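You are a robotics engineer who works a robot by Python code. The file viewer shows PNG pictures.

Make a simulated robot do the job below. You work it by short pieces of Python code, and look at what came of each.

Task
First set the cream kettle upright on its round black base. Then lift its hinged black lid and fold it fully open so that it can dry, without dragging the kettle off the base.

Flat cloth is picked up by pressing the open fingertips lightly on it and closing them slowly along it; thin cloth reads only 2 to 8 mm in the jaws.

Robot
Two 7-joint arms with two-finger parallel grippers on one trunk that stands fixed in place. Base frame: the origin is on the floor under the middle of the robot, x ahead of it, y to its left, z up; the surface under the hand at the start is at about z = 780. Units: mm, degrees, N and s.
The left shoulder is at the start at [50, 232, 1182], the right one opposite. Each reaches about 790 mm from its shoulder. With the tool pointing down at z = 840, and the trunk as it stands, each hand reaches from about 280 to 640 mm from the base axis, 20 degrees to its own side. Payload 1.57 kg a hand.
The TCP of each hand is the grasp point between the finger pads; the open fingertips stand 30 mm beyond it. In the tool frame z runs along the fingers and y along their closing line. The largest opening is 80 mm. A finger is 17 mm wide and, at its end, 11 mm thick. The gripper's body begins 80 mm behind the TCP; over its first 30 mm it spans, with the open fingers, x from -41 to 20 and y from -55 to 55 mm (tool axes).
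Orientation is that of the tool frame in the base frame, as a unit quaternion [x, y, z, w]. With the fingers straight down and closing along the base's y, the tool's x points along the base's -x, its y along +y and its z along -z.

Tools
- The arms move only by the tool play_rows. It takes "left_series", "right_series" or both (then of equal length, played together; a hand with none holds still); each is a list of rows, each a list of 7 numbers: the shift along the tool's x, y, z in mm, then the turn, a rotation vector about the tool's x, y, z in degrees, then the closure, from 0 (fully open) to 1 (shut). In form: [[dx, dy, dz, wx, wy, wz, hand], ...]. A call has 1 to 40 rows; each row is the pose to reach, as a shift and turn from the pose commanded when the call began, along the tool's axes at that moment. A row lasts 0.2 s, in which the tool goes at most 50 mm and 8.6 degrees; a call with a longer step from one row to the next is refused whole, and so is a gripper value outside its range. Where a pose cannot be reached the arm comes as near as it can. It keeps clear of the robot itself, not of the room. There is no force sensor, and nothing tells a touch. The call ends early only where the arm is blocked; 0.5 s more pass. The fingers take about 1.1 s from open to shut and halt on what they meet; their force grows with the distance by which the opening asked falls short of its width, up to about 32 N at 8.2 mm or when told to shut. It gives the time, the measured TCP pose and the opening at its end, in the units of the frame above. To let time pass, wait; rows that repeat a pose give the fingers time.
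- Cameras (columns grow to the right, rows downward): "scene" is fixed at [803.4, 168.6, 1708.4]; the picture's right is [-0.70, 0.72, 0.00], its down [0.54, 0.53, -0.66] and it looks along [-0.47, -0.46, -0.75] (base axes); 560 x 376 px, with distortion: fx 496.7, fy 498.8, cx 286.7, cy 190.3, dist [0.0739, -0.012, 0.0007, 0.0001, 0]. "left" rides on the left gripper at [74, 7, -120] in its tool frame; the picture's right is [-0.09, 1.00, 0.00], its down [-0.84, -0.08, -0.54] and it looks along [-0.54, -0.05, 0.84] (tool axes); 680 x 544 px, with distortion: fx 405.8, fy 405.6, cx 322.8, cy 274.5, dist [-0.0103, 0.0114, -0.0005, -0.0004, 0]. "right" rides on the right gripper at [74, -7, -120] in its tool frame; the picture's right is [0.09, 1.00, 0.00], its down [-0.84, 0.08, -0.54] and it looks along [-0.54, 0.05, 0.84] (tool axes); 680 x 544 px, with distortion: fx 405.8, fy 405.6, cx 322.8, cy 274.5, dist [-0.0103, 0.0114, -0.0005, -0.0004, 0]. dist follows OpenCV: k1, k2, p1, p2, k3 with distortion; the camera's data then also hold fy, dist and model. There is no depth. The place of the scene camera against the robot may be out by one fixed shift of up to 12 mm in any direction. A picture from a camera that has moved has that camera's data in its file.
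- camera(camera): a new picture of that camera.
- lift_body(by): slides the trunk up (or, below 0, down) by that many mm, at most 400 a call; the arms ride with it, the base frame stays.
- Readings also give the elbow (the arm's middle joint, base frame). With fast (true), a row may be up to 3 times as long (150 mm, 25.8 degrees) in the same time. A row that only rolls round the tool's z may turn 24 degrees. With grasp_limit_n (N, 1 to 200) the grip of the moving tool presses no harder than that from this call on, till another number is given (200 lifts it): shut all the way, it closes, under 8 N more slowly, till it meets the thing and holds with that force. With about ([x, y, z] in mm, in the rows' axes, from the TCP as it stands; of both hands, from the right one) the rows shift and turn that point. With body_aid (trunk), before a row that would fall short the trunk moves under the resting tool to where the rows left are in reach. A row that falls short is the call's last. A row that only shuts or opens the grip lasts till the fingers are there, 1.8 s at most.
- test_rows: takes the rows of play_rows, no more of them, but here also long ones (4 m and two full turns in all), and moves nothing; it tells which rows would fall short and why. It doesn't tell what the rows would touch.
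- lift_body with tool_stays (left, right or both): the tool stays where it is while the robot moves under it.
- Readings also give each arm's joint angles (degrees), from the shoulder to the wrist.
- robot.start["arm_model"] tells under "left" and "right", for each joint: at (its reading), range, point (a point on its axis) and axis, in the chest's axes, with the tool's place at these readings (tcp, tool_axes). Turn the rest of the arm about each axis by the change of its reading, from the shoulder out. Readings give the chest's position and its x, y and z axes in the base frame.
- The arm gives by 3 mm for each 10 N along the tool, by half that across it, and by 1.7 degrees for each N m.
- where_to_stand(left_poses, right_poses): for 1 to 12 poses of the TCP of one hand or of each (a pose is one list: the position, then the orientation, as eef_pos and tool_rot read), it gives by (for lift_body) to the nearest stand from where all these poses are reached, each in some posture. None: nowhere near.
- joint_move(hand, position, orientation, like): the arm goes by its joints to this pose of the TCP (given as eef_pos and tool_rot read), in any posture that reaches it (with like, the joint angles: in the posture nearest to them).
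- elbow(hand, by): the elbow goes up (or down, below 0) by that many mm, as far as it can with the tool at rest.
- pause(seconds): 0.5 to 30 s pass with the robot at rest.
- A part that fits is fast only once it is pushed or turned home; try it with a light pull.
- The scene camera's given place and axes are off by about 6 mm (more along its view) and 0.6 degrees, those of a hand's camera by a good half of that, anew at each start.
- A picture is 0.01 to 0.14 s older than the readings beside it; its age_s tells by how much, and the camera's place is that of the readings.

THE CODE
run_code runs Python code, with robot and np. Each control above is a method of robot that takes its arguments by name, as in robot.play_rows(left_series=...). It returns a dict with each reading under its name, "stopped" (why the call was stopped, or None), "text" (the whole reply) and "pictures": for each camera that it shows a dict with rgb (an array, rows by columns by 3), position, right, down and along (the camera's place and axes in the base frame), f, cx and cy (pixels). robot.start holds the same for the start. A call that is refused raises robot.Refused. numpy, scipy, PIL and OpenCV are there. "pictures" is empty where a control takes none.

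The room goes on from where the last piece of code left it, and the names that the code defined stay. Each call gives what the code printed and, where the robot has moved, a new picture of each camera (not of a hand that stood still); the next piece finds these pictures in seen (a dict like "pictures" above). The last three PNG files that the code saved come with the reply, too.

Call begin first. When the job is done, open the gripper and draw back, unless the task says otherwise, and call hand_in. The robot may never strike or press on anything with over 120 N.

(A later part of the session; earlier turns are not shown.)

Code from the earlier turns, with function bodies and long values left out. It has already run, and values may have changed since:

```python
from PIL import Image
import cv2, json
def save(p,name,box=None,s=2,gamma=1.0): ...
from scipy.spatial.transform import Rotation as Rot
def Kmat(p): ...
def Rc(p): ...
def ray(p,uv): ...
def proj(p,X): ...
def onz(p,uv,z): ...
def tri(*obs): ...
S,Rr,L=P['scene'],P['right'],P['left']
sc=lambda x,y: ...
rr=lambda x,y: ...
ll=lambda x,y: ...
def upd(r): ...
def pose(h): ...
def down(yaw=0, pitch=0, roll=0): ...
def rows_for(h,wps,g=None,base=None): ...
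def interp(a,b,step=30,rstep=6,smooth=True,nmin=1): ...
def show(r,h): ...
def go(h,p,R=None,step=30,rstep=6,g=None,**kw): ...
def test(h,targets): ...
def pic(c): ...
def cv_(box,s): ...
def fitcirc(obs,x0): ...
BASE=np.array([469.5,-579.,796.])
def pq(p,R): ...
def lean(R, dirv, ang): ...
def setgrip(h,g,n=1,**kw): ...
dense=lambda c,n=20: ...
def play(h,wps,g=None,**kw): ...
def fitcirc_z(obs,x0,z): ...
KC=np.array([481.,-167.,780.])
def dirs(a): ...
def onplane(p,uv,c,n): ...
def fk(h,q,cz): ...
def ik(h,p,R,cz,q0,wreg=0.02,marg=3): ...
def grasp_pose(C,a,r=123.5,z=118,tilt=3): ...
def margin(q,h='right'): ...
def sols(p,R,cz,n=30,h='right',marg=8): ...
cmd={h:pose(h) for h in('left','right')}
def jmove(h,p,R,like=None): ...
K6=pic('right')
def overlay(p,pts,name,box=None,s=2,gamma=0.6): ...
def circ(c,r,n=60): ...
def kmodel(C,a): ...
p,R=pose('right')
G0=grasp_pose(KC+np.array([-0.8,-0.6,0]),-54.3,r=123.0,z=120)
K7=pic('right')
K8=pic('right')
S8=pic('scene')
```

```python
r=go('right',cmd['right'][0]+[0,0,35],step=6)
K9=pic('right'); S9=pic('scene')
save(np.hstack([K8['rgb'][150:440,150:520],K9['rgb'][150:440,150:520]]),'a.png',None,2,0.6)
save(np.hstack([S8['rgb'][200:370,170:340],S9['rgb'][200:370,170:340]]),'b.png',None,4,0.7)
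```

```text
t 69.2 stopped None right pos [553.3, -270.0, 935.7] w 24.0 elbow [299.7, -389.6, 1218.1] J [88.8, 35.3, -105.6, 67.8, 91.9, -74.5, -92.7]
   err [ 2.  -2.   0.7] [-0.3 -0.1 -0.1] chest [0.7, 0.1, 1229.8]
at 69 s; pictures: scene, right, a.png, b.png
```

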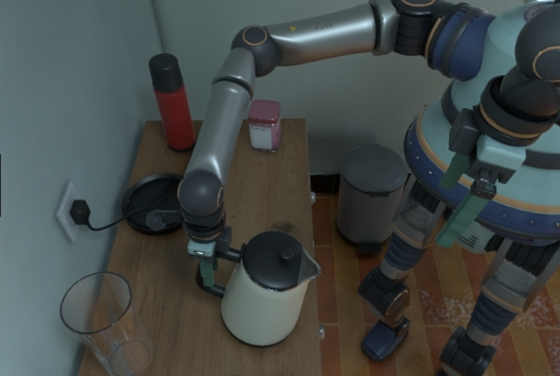

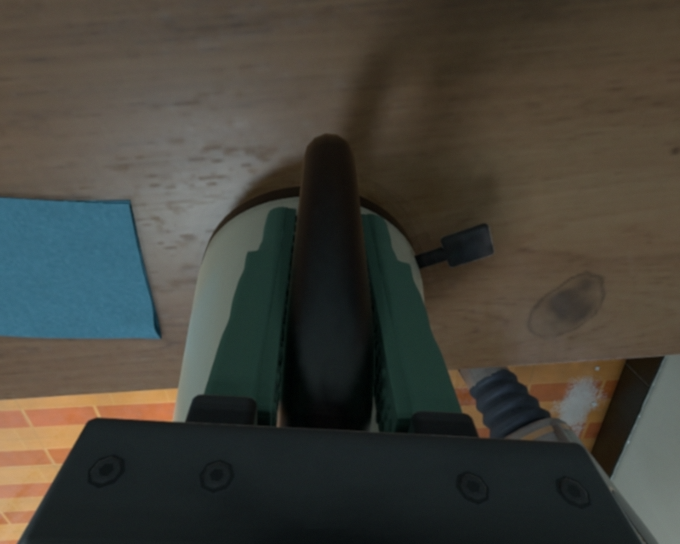

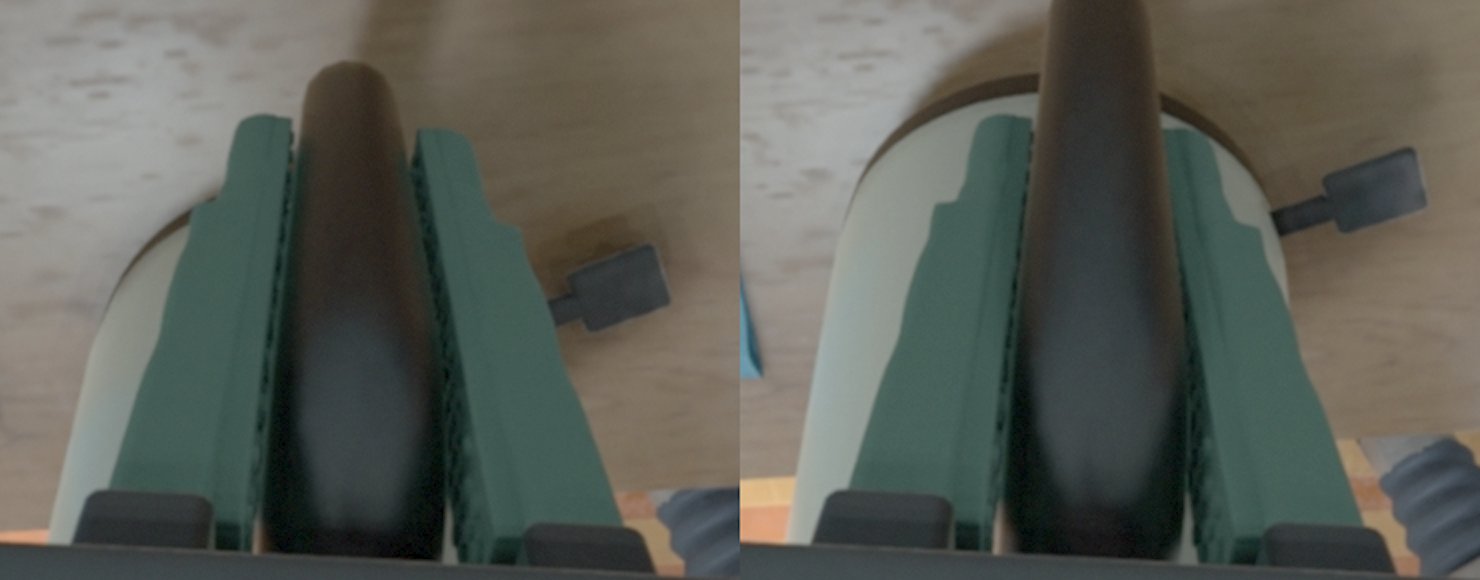

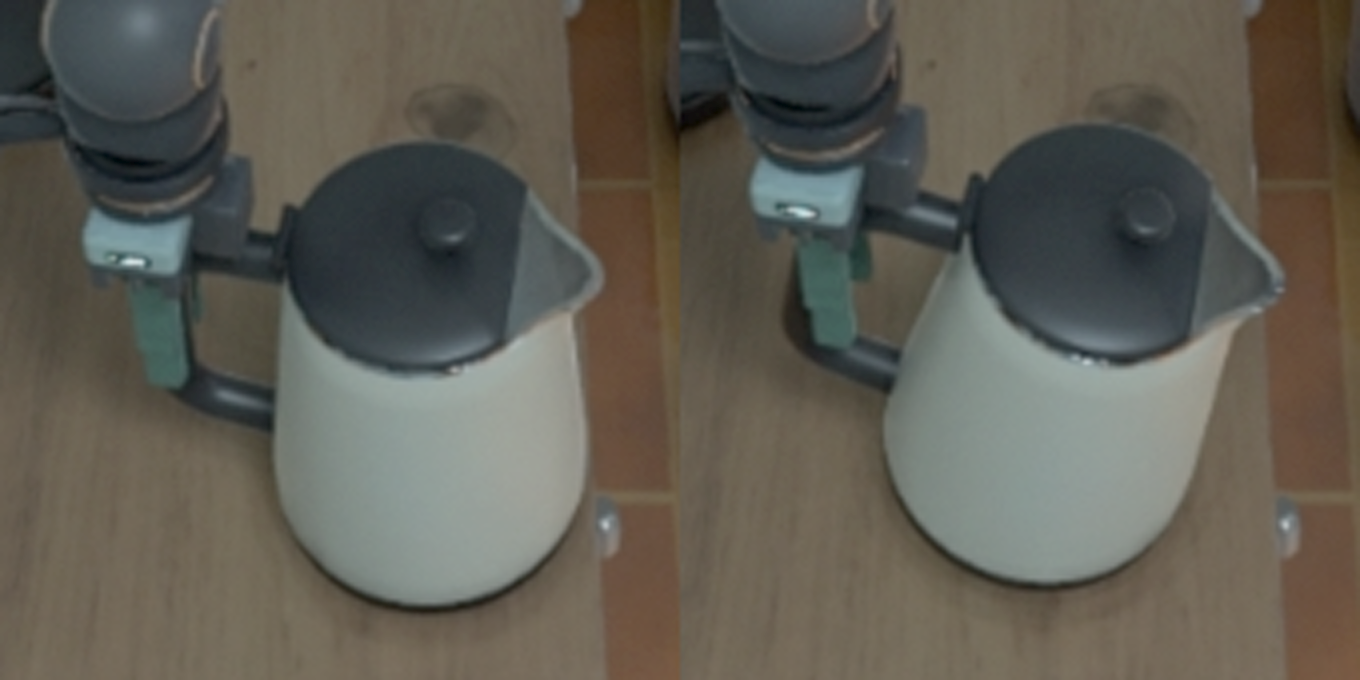

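```python
r=go('right',cmd['right'][0]+[0,0,-34],step=6)
K10=pic('right'); S10=pic('scene')
save(np.hstack([K8['rgb'][150:440,150:520],K10['rgb'][150:440,150:520]]),'a.png',None,2,0.6)
save(np.hstack([S8['rgb'][200:370,170:340],S10['rgb'][200:370,170:340]]),'b.png',None,4,0.7)
```

```text
t 71.0 stopped None right pos [553.9, -270.3, 905.6] w 24.0 elbow [303.1, -381.5, 1201.5] J [84.7, 34.1, -104.8, 64.0, 91.9, -71.9, -95.0]
   err [ 2.6 -2.3  4.6] [ 0.9  0.5 -0.4] chest [0.5, -0.0, 1229.8]
at 71 s; pictures: scene, right, a.png, b.png
```

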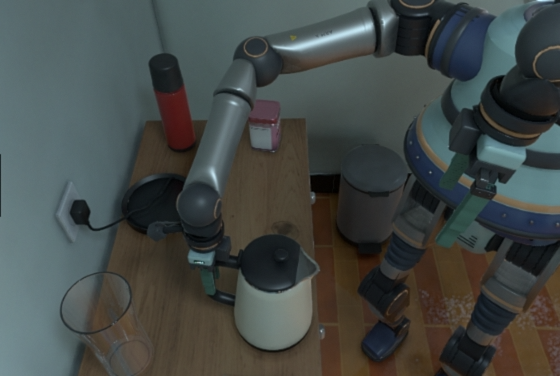

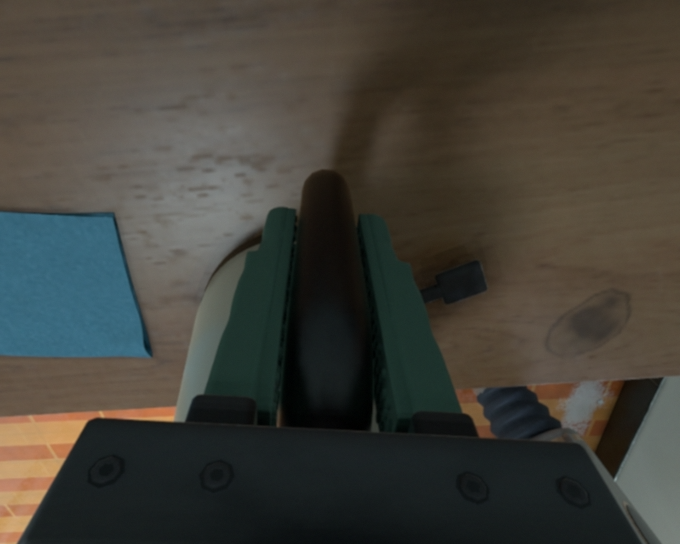

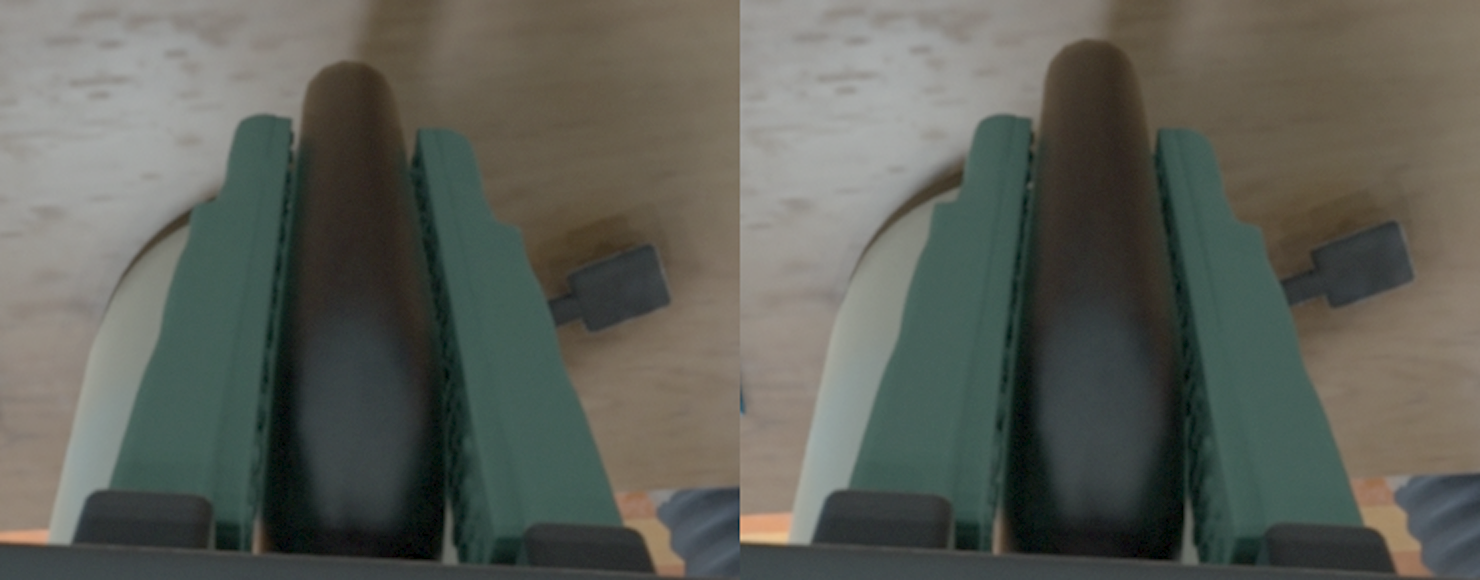

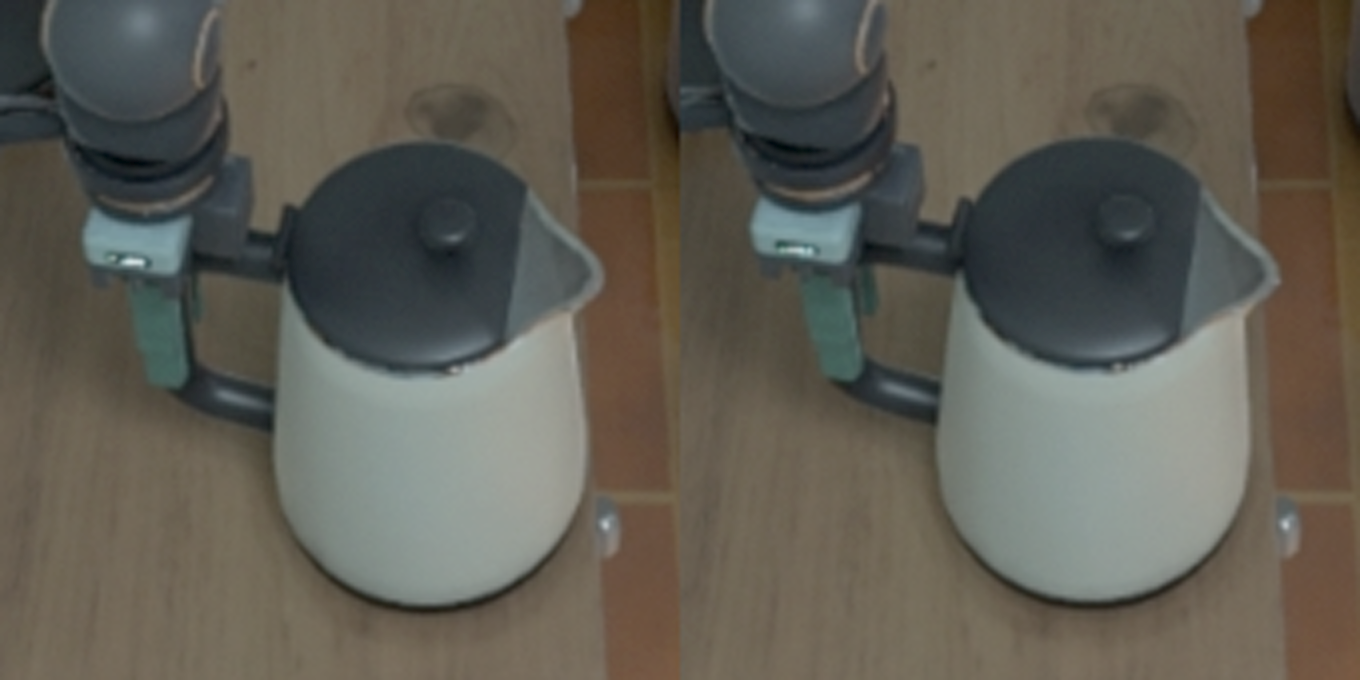

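```python
r=setgrip('right',1.0,2,grasp_limit_n=15)
r=setgrip('right',1.0,2,grasp_limit_n=7)
r=setgrip('right',0.4,2)
r=setgrip('right',0.3,1,grasp_limit_n=200)
r=go('right',cmd['right'][0]+[0,0,120],step=25,g=0.0)
K11=pic('right'); S11=pic('scene')
overlay(K11,kmodel(KC,-54),'a.png',(120,40,540,440),3)
save(np.hstack([S['rgb'][200:370,170:340],S11['rgb'][200:370,170:340]]),'b.png',None,4,0.7)
```

```text
t 71.6 stopped None right pos [554.2, -270.2, 905.2] w 24.1 elbow [303.8, -380.9, 1200.6] J [84.7, 34.2, -104.8, 64.0, 91.8, -71.6, -95.2]
   err [ 2.9 -2.2  4.2] [ 0.9  0.3 -0.1] chest [0.5, -0.0, 1229.8]
t 72.3 stopped None right pos [552.8, -269.4, 902.0] w 24.1 elbow [303.5, -380.5, 1201.4] J [84.6, 34.1, -105.1, 64.3, 91.4, -71.6, -94.4]
   err [ 1.5 -1.4  1. ] [ 0.6  0.4 -0.4] chest [0.5, -0.1, 1229.8]
t 73.3 stopped None right pos [552.1, -268.3, 900.8] w 47.8 elbow [303.5, -381.5, 1199.9] J [84.5, 34.2, -105.3, 65.1, 90.7, -71.1, -94.1]
   err [ 0.8 -0.3 -0.2] [ 0.1 -0.   0.3] chest [0.2, 0.3, 1229.8]
t 73.9 stopped None right pos [552.0, -268.4, 900.8] w 56.0 elbow [301.6, -383.5, 1200.4] J [84.5, 34.2, -105.3, 65.1, 90.7, -71.1, -94.1]
   err [ 0.7 -0.4 -0.2] [ 0.1 -0.   0.3] chest [0.2, 0.3, 1229.8]
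t 75.8 stopped None right pos [552.1, -266.8, 1019.9] w 79.9 elbow [296.3, -392.6, 1252.8] J [95.3, 37.4, -101.1, 70.7, 93.7, -83.7, -93.0]
   err [ 0.8  1.2 -1.1] [ 0.1 -0.   0.3] chest [-0.3, -1.0, 1237.6]
at 76 s; pictures: scene, right, a.png, b.png
```

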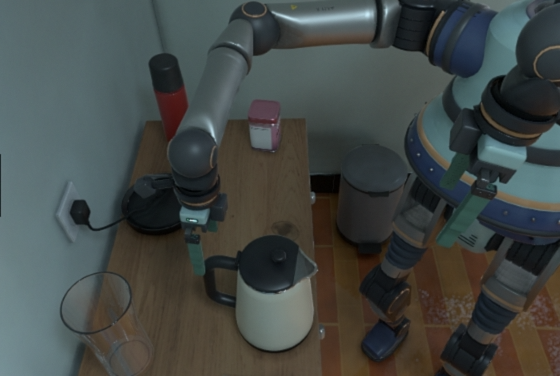

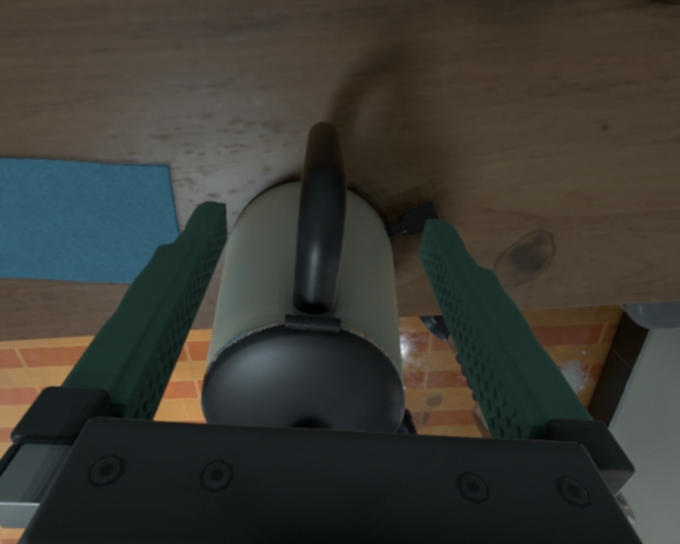

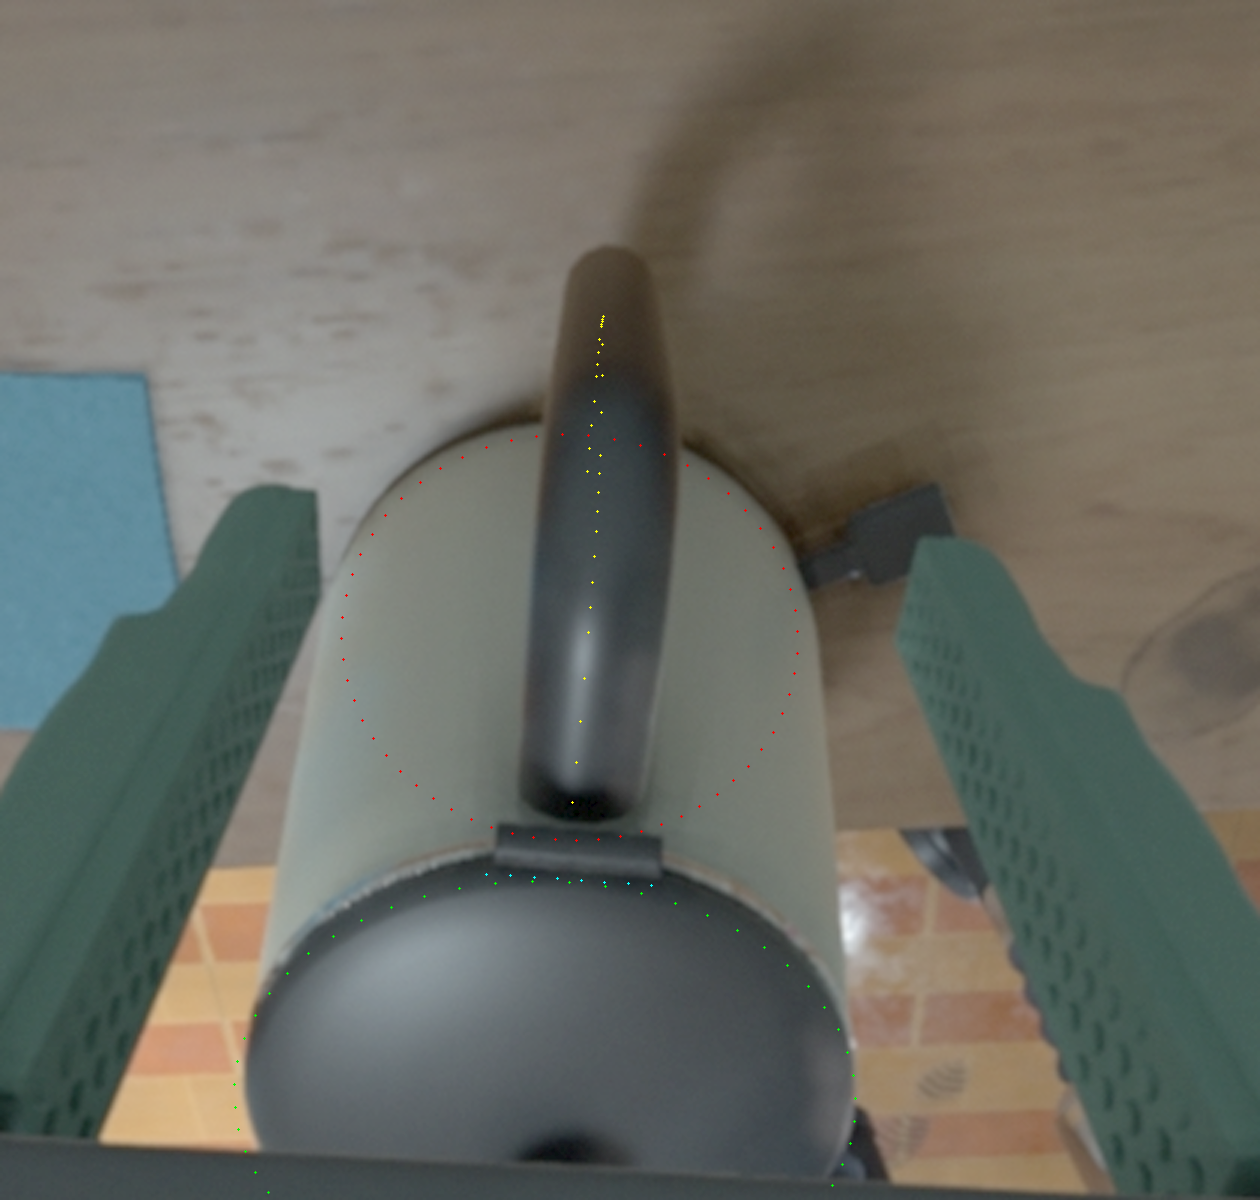

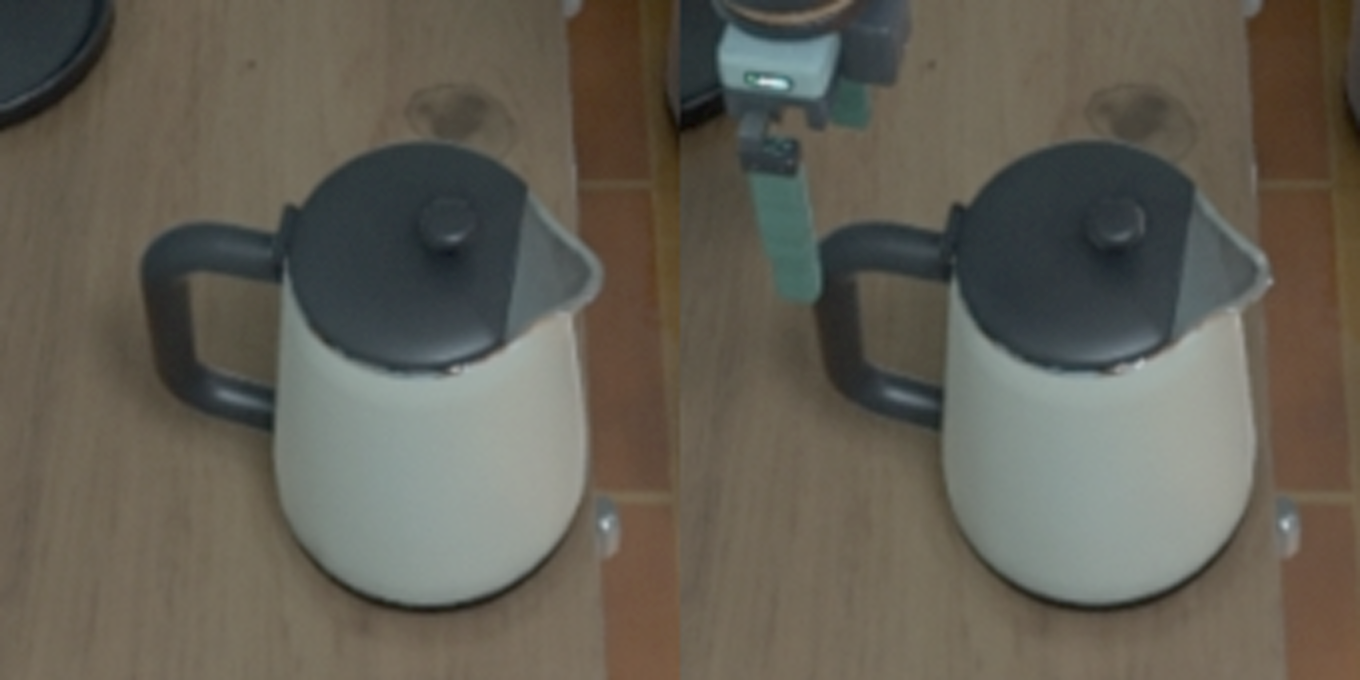

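```python
g3=cv_((120,40),3)
h6=[onz(K6,g3(*q),979) for q in [(512,848),(666,858)]]; h11=[onz(K11,g3(*q),979) for q in [(497,847),(662,857)]]
print(h6,h11)
d=np.mean(h11,0)-np.mean(h6,0); print(d)
KC1=KC+np.array([-0.8,-0.6,0])+d; az1=-54.3
def graspB(C,a,rt=78.,zt_=106,ln=8):
    u,v=dirs(a); R=down(a+180,ln); tip=C+rt*u+[0,0,zt_]
    return tip-30*R.apply([0,0,1]),R
GB=graspB(KC1,az1); print(GB[0])
zb=GB[1].apply([0,0,1])
r=test('right',[(GB[0]-100*zb,GB[1]),GB])
r=go('right',GB[0]-100*zb,GB[1],g=0.3)
r=go('right',GB[0]-30*zb,GB[1],step=18)
r=go('right',GB[0],GB[1],step=10)
K12=pic('right'); S12=pic('scene')
overlay(K12,kmodel(KC1,az1),'a.png',(120,0,540,440),2.5)
save(np.hstack([S11['rgb'][200:370,170:340],S12['rgb'][200:370,170:340]]),'b.png',None,4,0.7)
```

```text
[array([ 527.3, -209.5,  979. ]), array([ 505.2, -225.7,  979. ])] [array([ 530.4, -213.9,  979. ]), array([ 508.3, -230.3,  979. ])]
[ 3.1 -4.5  0. ]
[ 531.3 -238.9  915.7]
3 every row is in reach
t 76.7 stopped None right pos [539.7, -249.0, 1014.4] w 55.8 elbow [296.8, -392.9, 1242.6] J [92.1, 36.9, -97.1, 65.9, 101.9, -86.2, -97.7]
   err [ 0.3  1.2 -0.3] [ 0.2 -0.2  0. ] chest [-0.4, -1.0, 1237.6]
t 78.3 stopped None right pos [532.9, -241.9, 944.9] w 55.8 elbow [297.1, -388.4, 1209.9] J [84.5, 36.0, -97.7, 66.0, 98.4, -78.9, -97.1]
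   err [-0.8  0.4 -0.5] [ 0.2 -0.2  0. ] chest [-0.1, -1.1, 1237.5]
t 79.4 stopped None right pos [531.7, -239.8, 915.9] w 55.8 elbow [296.2, -384.5, 1200.9] J [82.5, 34.8, -100.0, 64.5, 98.7, -75.2, -97.8]
   err [ 0.4 -0.9  0.2] [ 0.2 -0.2  0. ] chest [0.1, -0.6, 1236.5]
at 79 s; pictures: scene, right, a.png, b.png
```

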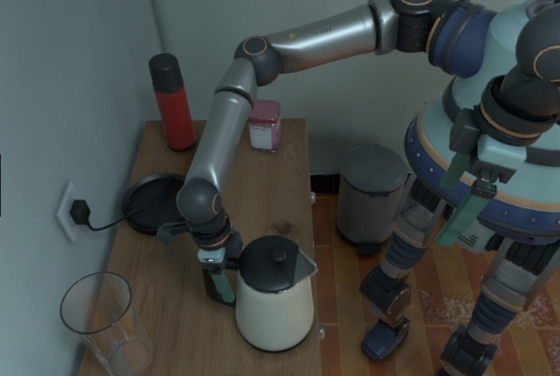

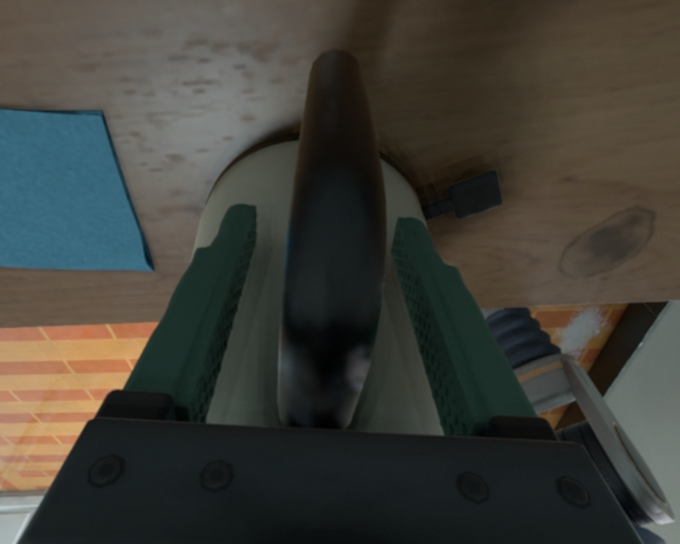

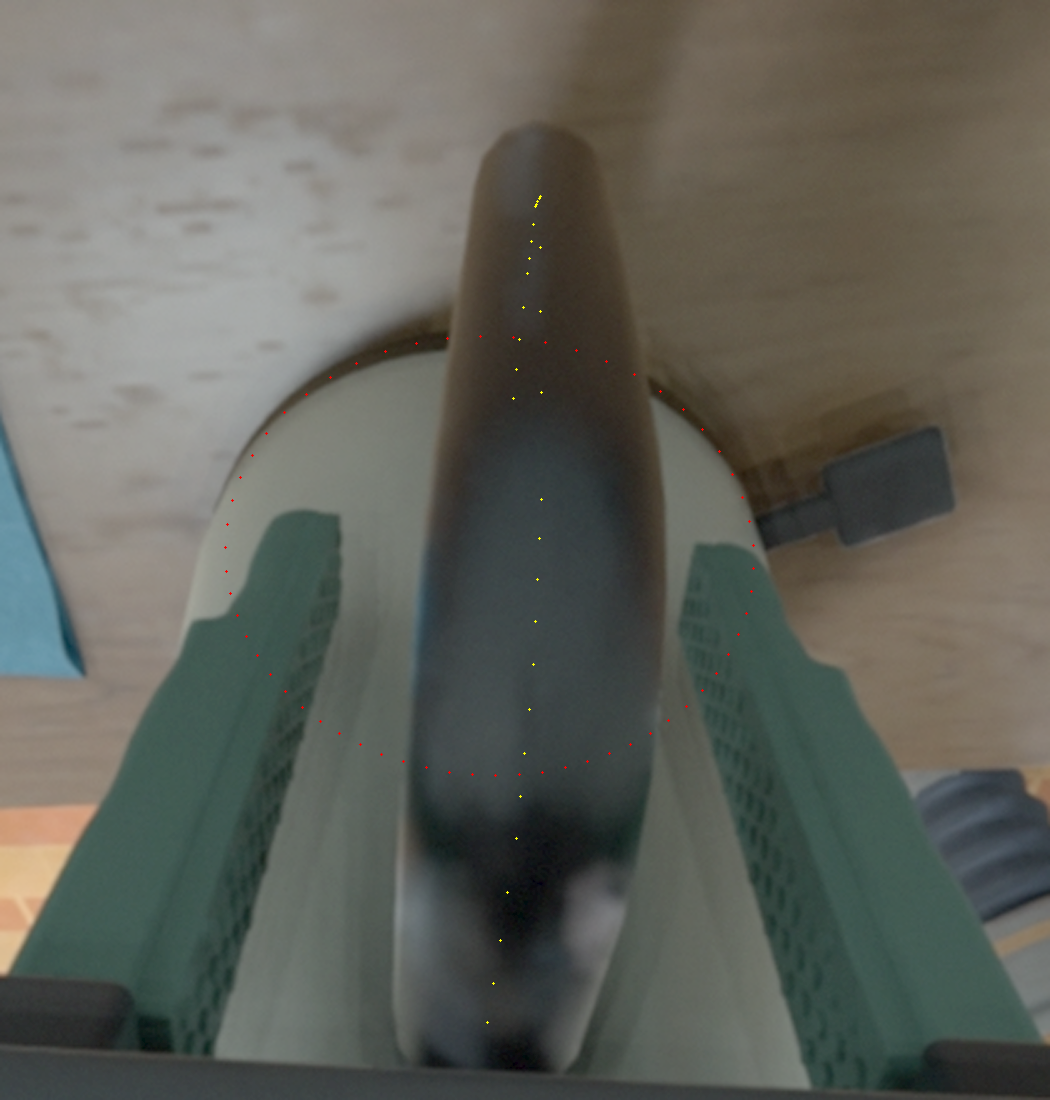

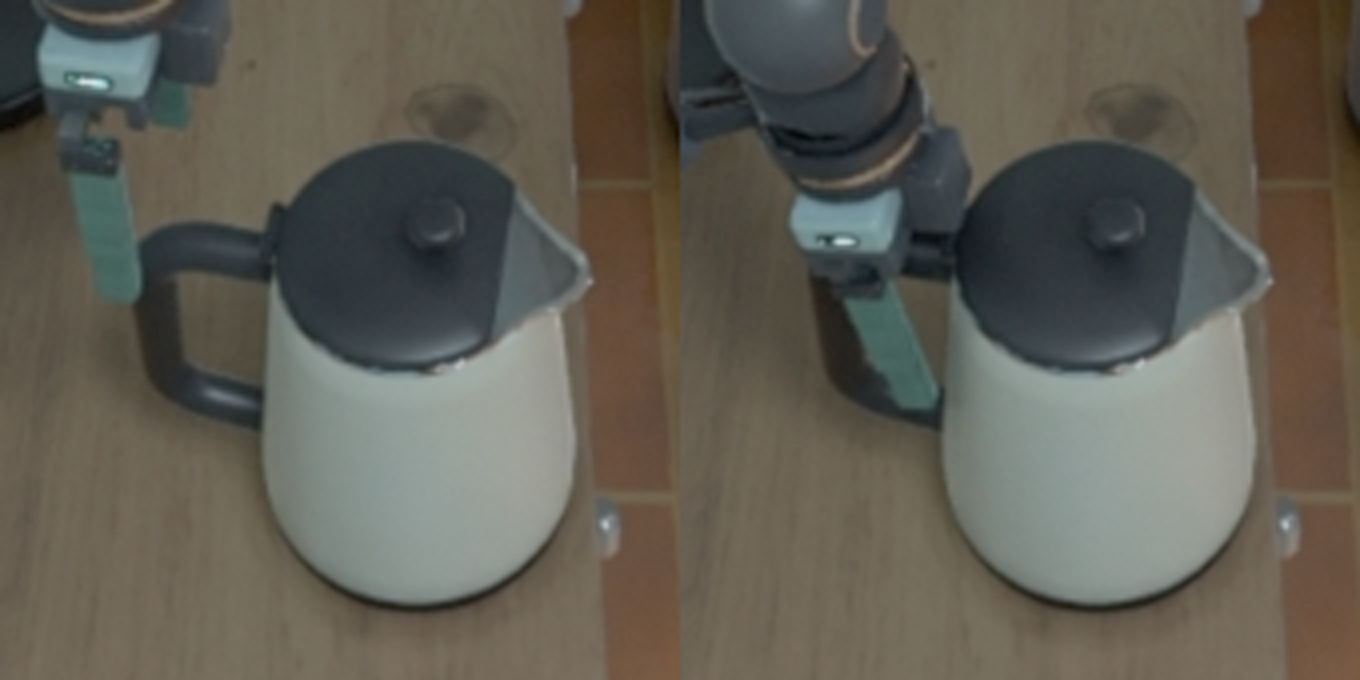

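```python
r=play('right',[cmd['right']]*4,[0.5,0.62,0.7,0.74])
r=setgrip('right',1.0,2,grasp_limit_n=200)
K13=pic('right'); S13=pic('scene'); H13=pose('right')
r=go('right',cmd['right'][0]+[0,0,30],step=6)
K14=pic('right'); S14=pic('scene')
save(np.hstack([K13['rgb'][20:440,150:520],K14['rgb'][20:440,150:520]]),'a.png',None,2,0.6)
save(np.hstack([S13['rgb'][200:370,170:340],S14['rgb'][200:370,170:340]]),'b.png',None,4,0.7)
```

```text
t 81.2 stopped None right pos [532.0, -239.6, 916.0] w 24.2 elbow [299.3, -383.6, 1197.6] J [82.4, 34.8, -99.9, 64.4, 98.7, -75.2, -97.7]
   err [ 0.7 -0.7  0.3] [ 0.2 -0.2 -0.1] chest [0.1, -0.6, 1236.5]
t 82.0 stopped None right pos [532.0, -239.5, 916.0] w 23.5 elbow [299.3, -386.5, 1199.7] J [82.4, 34.8, -99.9, 64.4, 98.7, -75.2, -97.5]
   err [ 0.7 -0.6  0.3] [ 0.2 -0.2 -0.2] chest [0.1, -0.6, 1236.5]
t 84.5 stopped None right pos [531.2, -238.8, 945.9] w 23.5 elbow [295.7, -388.0, 1215.5] J [85.2, 35.9, -98.7, 67.0, 98.8, -78.7, -96.1]
   err [-0.1  0.1  0.2] [-0.1 -0.1  0. ] chest [1.0, -0.6, 1236.4]
at 85 s; pictures: scene, right, a.png, b.png
```

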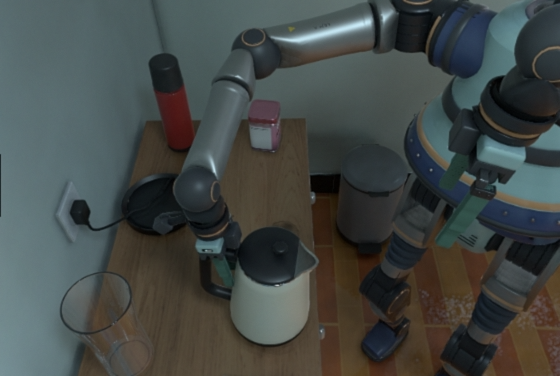

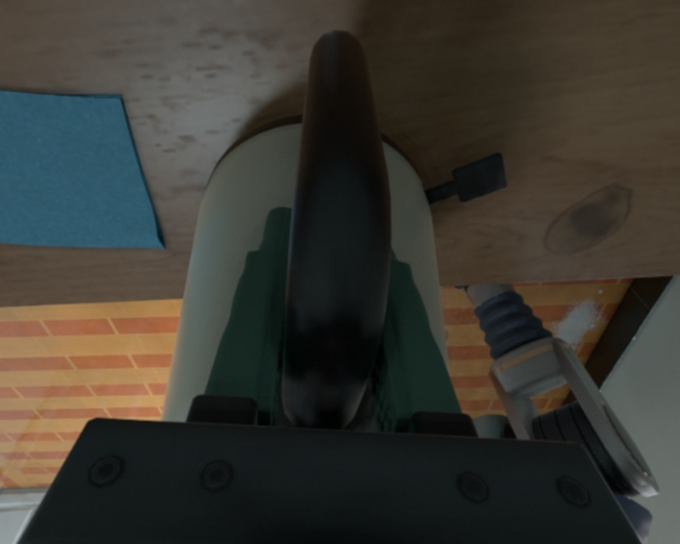

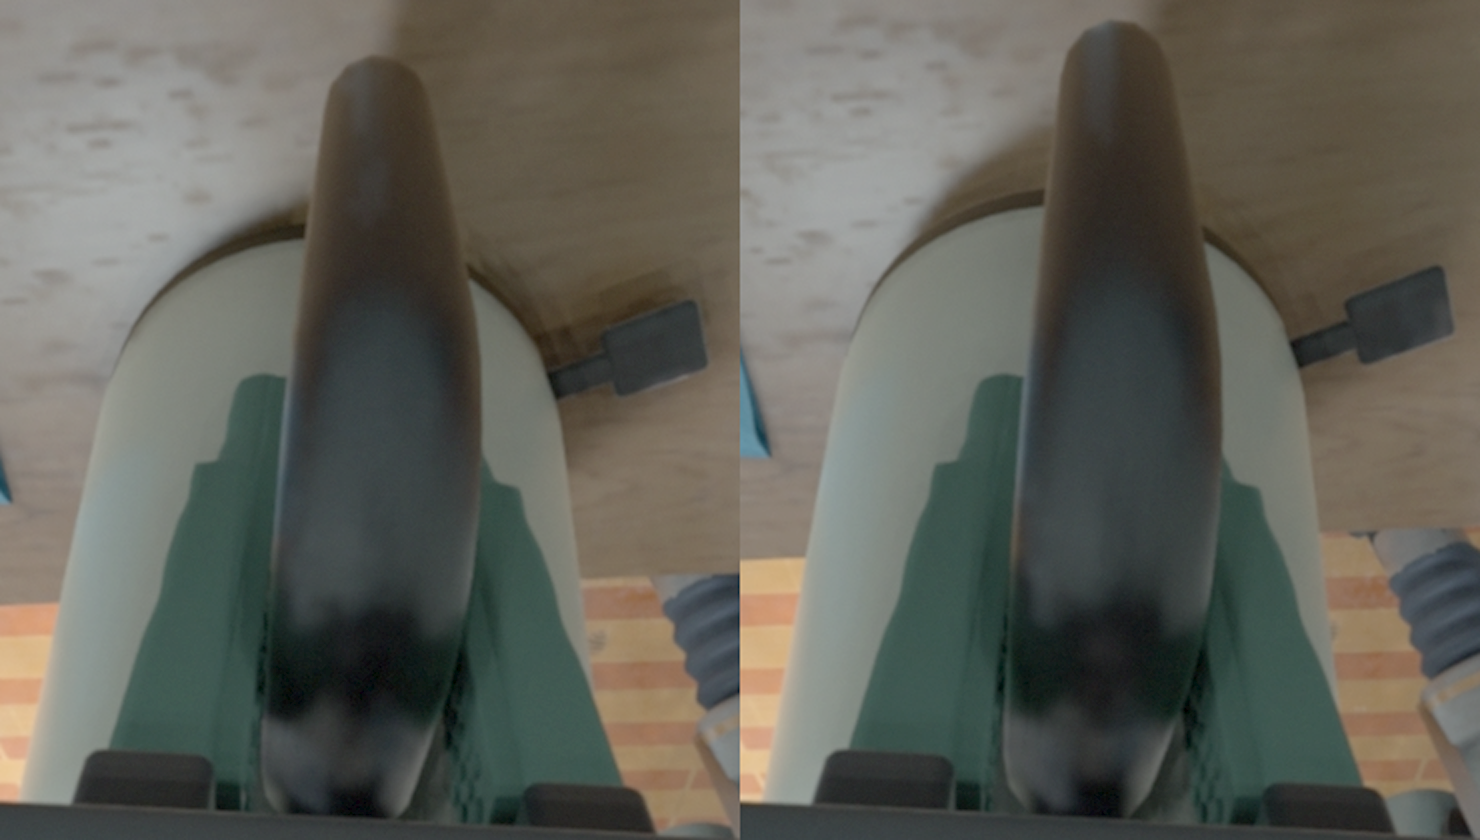

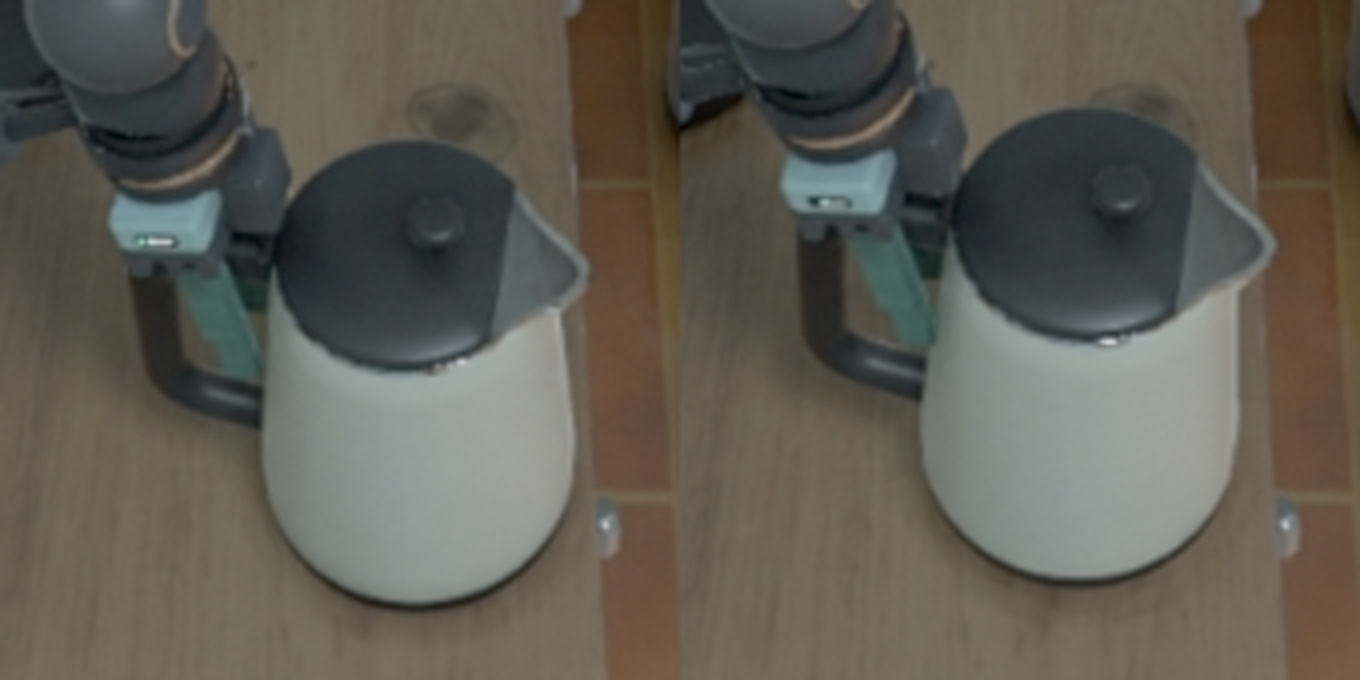

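```python
r=upd(robot.pause(seconds=2)); K15=pic('right'); H15=pose('right')
def track(A,B,pts,w=10,sr=30):
    ga=cv2.GaussianBlur(cv2.cvtColor(A['rgb'],cv2.COLOR_RGB2GRAY),(0,0),0.8).astype(np.float32); gb=cv2.GaussianBlur(cv2.cvtColor(B['rgb'],cv2.COLOR_RGB2GRAY),(0,0),0.8).astype(np.float32)
    out=[]
    for x,y in pts:
        x,y=int(round(x)),int(round(y)); T=ga[y-w:y+w+1,x-w:x+w+1]; x0,y0=max(0,x-w-sr),max(0,y-w-sr)
        m=cv2.matchTemplate(gb[y0:y+w+sr+1,x0:x+w+sr+1],T,cv2.TM_CCOEFF_NORMED); j,i=np.unravel_index(m.argmax(),m.shape)
        sub=lambda a,b,c:(a-c)/(2*(a-2*b+c))
        di=sub(m[j,i-1],m[j,i],m[j,i+1]) if 0<i<m.shape[1]-1 else 0; dj=sub(m[j-1,i],m[j,i],m[j+1,i]) if 0<j<m.shape[0]-1 else 0
        out.append((x0+i+di+w-x,y0+j+dj+w-y,m.max()))
    return np.array(out)
print(track(K13,K14,[(478,193),(337,60)],w=24)); print(track(K14,K15,[(480,177),(335,45)],w=24,sr=10))
# kettle in the tool frame
def kettle_in_tool(th,H=H13):
    p,R=H; Rk=Rot.from_euler('z',az1,degrees=True)
    Rt=R.inv()*Rk; pt=R.inv().apply(KC1-p); piv=np.array([0,0,-42.]); D=Rot.from_euler('y',th,degrees=True)
    return piv+D.apply(pt-piv),D*Rt
Rk0=Rot.from_euler('z',-54,degrees=True)
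swl=Rk0.inv().apply(np.array([434.6,-268.3,802])-KC)
for th in (0,2,3,4,5):
    pt,Rt=kettle_in_tool(th); p,R=H13
    print(th,proj(K13,p+R.apply(pt+Rt.apply(swl))),proj(K13,p+R.apply(pt+Rt.apply([135,0,60]))))
```

```text
[[  3.4 -15.6   0.9]
 [ -1.7 -16.5   0.9]]
[[-0.  -0.1  1. ]
 [ 0.  -0.   1. ]]
0 [[480.2 194.9]] [[338.9  46.7]]
2 [[482.7 186.2]] [[340.2  36.1]]
3 [[484.1 181.8]] [[340.9  30.7]]
4 [[485.5 177.3]] [[341.6  25.3]]
5 [[486.9 172.8]] [[342.3  19.7]]
at 87 s; pictures: scene
```

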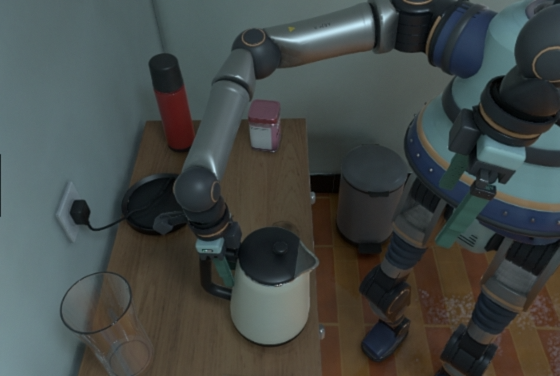

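```python
ptK,RtK=kettle_in_tool(3.3)
def tool_for(C,a):
    R=Rot.from_euler('z',a,degrees=True)*RtK.inv(); return np.array(C,float)-R.apply(ptK),R
def kettle_now():
    p,R=pose('right'); return p+R.apply(ptK),(R*RtK).as_euler('zyx',degrees=True)
print(kettle_now())
def lidpose(C,a,ang,p0=0,lag=0,flip=False,back=22):
    u,v=dirs(a); Hh=C+61*u+[0,0,198.6]; kn=C-14*u+[0,0,218]
    D=Rot.from_rotvec(np.radians(ang)*v); R=Rot.from_rotvec(np.radians(p0+ang-lag)*v)*down(a+180+(180 if flip else 0))
    return Hh+D.apply(kn-Hh)-back*R.apply([0,0,1]),R
for a in (-170,180,165):
  for cz in (1100,1170,1240):
    q=[55,80,-72,75,90,-80,-15];o=[];es=[];el=[]
    for ang in range(0,121,10):
        q,e,pts=ik('right',*lidpose(BASE,a,ang),cz,q);o.append(q);es.append(e);el.append(pts[3])
    print(a,cz,'err',np.round(es),'margin',[int(margin(q)) for q in o],o[0].round(),o[-1].round(),el[-1].round())
```

```text
(array([ 487.9, -181.1,  804.8]), array([-54.1,  -1.8,  -3. ]))
-170 1100 err [0. 0. 0. 0. 0. 0. 0. 0. 0. 0. 0. 0. 0.] margin [5, 11, 17, 25, 35, 47, 39, 33, 26, 19, 12, 6, 3] [ 105.   50.  -79.   27.   73. -109.  -35.] [ 159.  144. -122.   87.  155.  -55.  -94.] [ -23. -419.  883.]
-170 1170 err [0. 0. 0. 0. 0. 0. 0. 0. 0. 0. 0. 0. 6.] margin [11, 18, 26, 37, 50, 43, 36, 30, 21, 13, 6, 3, 3] [  93.   57.  -72.   40.   75. -104.  -29.] [ 160.  144. -129.   75.  161.  -64. -106.] [ -18. -418.  951.]
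-170 1240 err [0. 0. 0. 0. 0. 0. 0. 0. 0. 0. 0. 0. 9.] margin [19, 27, 37, 50, 49, 38, 30, 26, 17, 8, 3, 3, 3] [ 82.  59. -70.  43.  78. -96. -27.] [ 166.  144. -136.   58.  161.  -76. -114.] [   9. -417. 1013.]
180 1100 err [ 0.  0.  0.  0.  0.  0.  0.  0.  0.  0.  0.  0. 23.] margin [5, 11, 18, 26, 37, 44, 36, 29, 22, 15, 7, 3, 3] [ 105.   49.  -77.   26.   72. -109.  -26.] [ 149.  144. -123.   98.  161.  -41. -102.] [ -57. -419.  898.]
180 1170 err [ 0.  0.  0.  0.  0.  0.  0.  0.  0.  0.  0. 15. 39.] margin [11, 18, 27, 39, 48, 40, 33, 27, 19, 9, 3, 3, 3] [  93.   57.  -72.   38.   75. -104.  -20.] [ 154.  144. -129.   83.  161.  -55. -109.] [ -38. -418.  958.]
180 1240 err [ 0.  0.  0.  0.  0.  0.  0.  0.  0.  0.  3. 29. 45.] margin [19, 27, 38, 53, 47, 40, 34, 26, 14, 3, 3, 3, 3] [ 82.  59. -70.  42.  78. -95. -18.] [ 163.  144. -136.   63.  161.  -71. -118.] [  -2. -416. 1015.]
165 1100 err [0. 0. 0. 0. 0. 0. 0. 0. 0. 0. 0. 0. 0.] margin [5, 11, 18, 26, 36, 39, 30, 23, 18, 16, 7, 11, 15] [ 105.   48.  -76.   23.   70. -109.  -13.] [ 101.  123. -131.  118.   86.   57.  -18.] [ -93. -487. 1059.]
165 1170 err [0. 0. 0. 0. 0. 0. 0. 0. 0. 0. 0. 0. 0.] margin [11, 19, 27, 38, 44, 35, 27, 22, 19, 12, 17, 11, 9] [  93.   56.  -72.   37.   74. -103.   -6.] [  63.  100. -122.  108.  -82.  -91.  163.] [  15. -525. 1176.]
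165 1240 err [ 0.  0.  0.  0.  0.  0.  0.  0.  0.  0.  0. 21. 47.] margin [19, 28, 38, 52, 43, 34, 28, 25, 19, 5, 3, 3, 3] [ 82.  58. -70.  41.  77. -95.  -4.] [ 133.  144. -144.  100.   31.   39.   18.] [-108. -415. 1071.]
at 87 s; pictures: none, as the robot has not moved
```

```python
def kpath(C0,a0,C1,a1,n):
    out=[]
    for i in range(1,n+1):
        s=i/n; s=0.3*s+0.7*(3*s*s-2*s**3)
        out.append(tool_for(np.array(C0,float)+(np.array(C1,float)-C0)*s,a0+(a1-a0)*s))
    return out
C_a=np.array([484,-185,850.]); C_b=np.array([440,-440,855.])
r=test('right',[tool_for(C_a,az1)]+kpath(C_a,az1,C_b,-180,10)+[tool_for(BASE+[0,0,60],-180),tool_for(BASE,-180)])
if 'every row' in r['text']:
    r=go('right',*tool_for(C_a,az1),step=10,rstep=1.5)
    r=play('right',kpath(C_a,az1,C_b,-180,36))
    K16=pic('right'); print(track(K15,K16,[(480,177),(335,45)],w=24,sr=15)); print(kettle_now())
    save(K16,'a.png',None,2,0.6)
```

```text
21 every row is in reach
t 88.2 stopped None right pos [531.7, -250.2, 986.0] w 23.5 elbow [292.8, -397.3, 1231.3] J [90.4, 37.9, -99.0, 65.9, 105.1, -83.6, -99.3]
   err [ 0.4  0.2 -0.4] [ 0.  -0.2  0.1] chest [0.5, -0.4, 1231.3]
t 96.4 stopped None right pos [358.7, -440.7, 991.6] w 23.5 elbow [44.9, -526.2, 1230.2] J [88.1, 94.3, -94.9, 116.2, 82.6, -73.6, 23.0]
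   err [-0.6 -0.5  0.2] [0.1 0.1 0.2] chest [0.3, -0.7, 1230.9]
[[ 0.9  0.3  0.7]
 [-2.3  0.3  0.9]]
(array([ 439.3, -439.8,  855.1]), array([-179.8,    0.1,    0.1]))
at 96 s; pictures: scene, right, a.png
```

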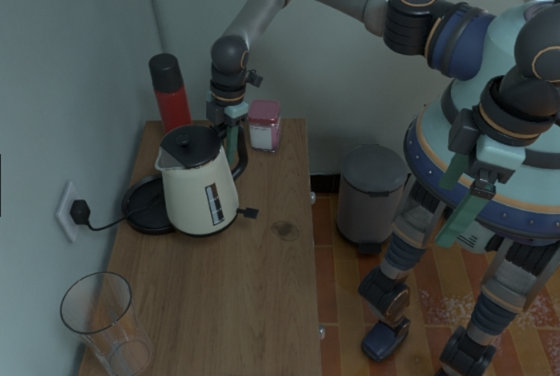

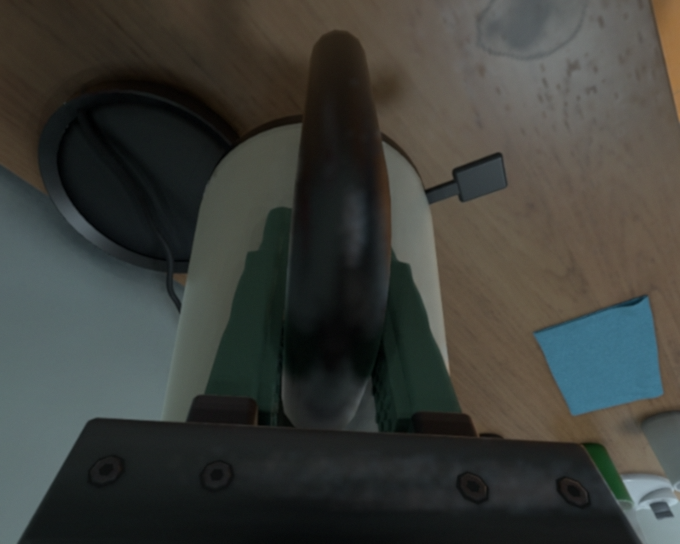

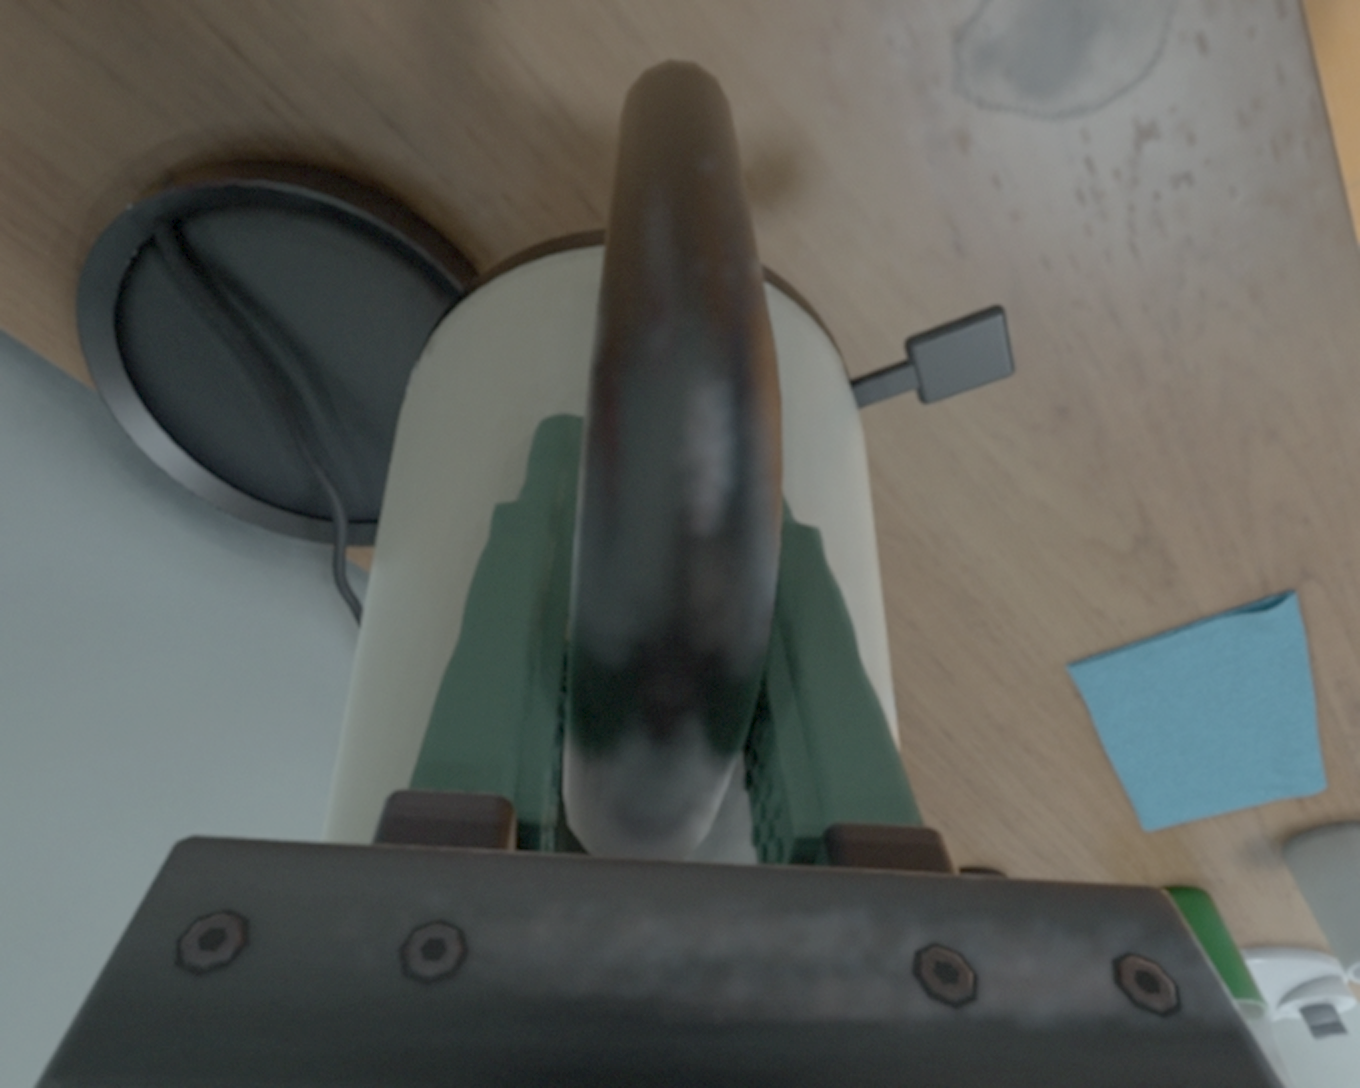

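```python
a_=overlay(K16,[circ([469.7,-579.3,796.1],78.4),circ([469.3,-578.7,804.3],88.7),circ(kettle_now()[0]+[0,0,1],76)],'a.png',(0,40,460,320),3)
r=play('right',kpath(C_b,-180,BASE+[0,0,56],-180,14))
T=[((480,-60,1050),down(-80,25)),((540,-190,930),down(-100,35))]
r=test('left',T)
if 'every row' in r['text']:
    for t in T: go('left',*t)
L17=pic('left'); K17=pic('right'); S17=pic('scene')
save(L17,'b.png',(180,150,500,440),4,0.6)
```

```text
t 99.7 stopped None right pos [388.4, -579.5, 987.7] w 23.5 elbow [66.8, -530.1, 1228.5] J [85.2, 90.5, -92.3, 84.5, 91.4, -71.6, -5.8]
   err [-0.4 -0.3 -0.7] [-0.1 -0.1 -0.3] chest [0.3, -0.9, 1230.9]
9 left hand would fall short: row 9 (row 9: joint 2 at its end (1 is at the shoulder); short by 31.0 mm and 4.0 degrees; no clear posture reaches the last pose from here; it does with the tool turned by [-4.0, -24.0, 17.0] degrees about the base axes; with body_aid the robot looks for a place from which the rows are in reach)
at 100 s; pictures: scene, right, a.png, b.png
```

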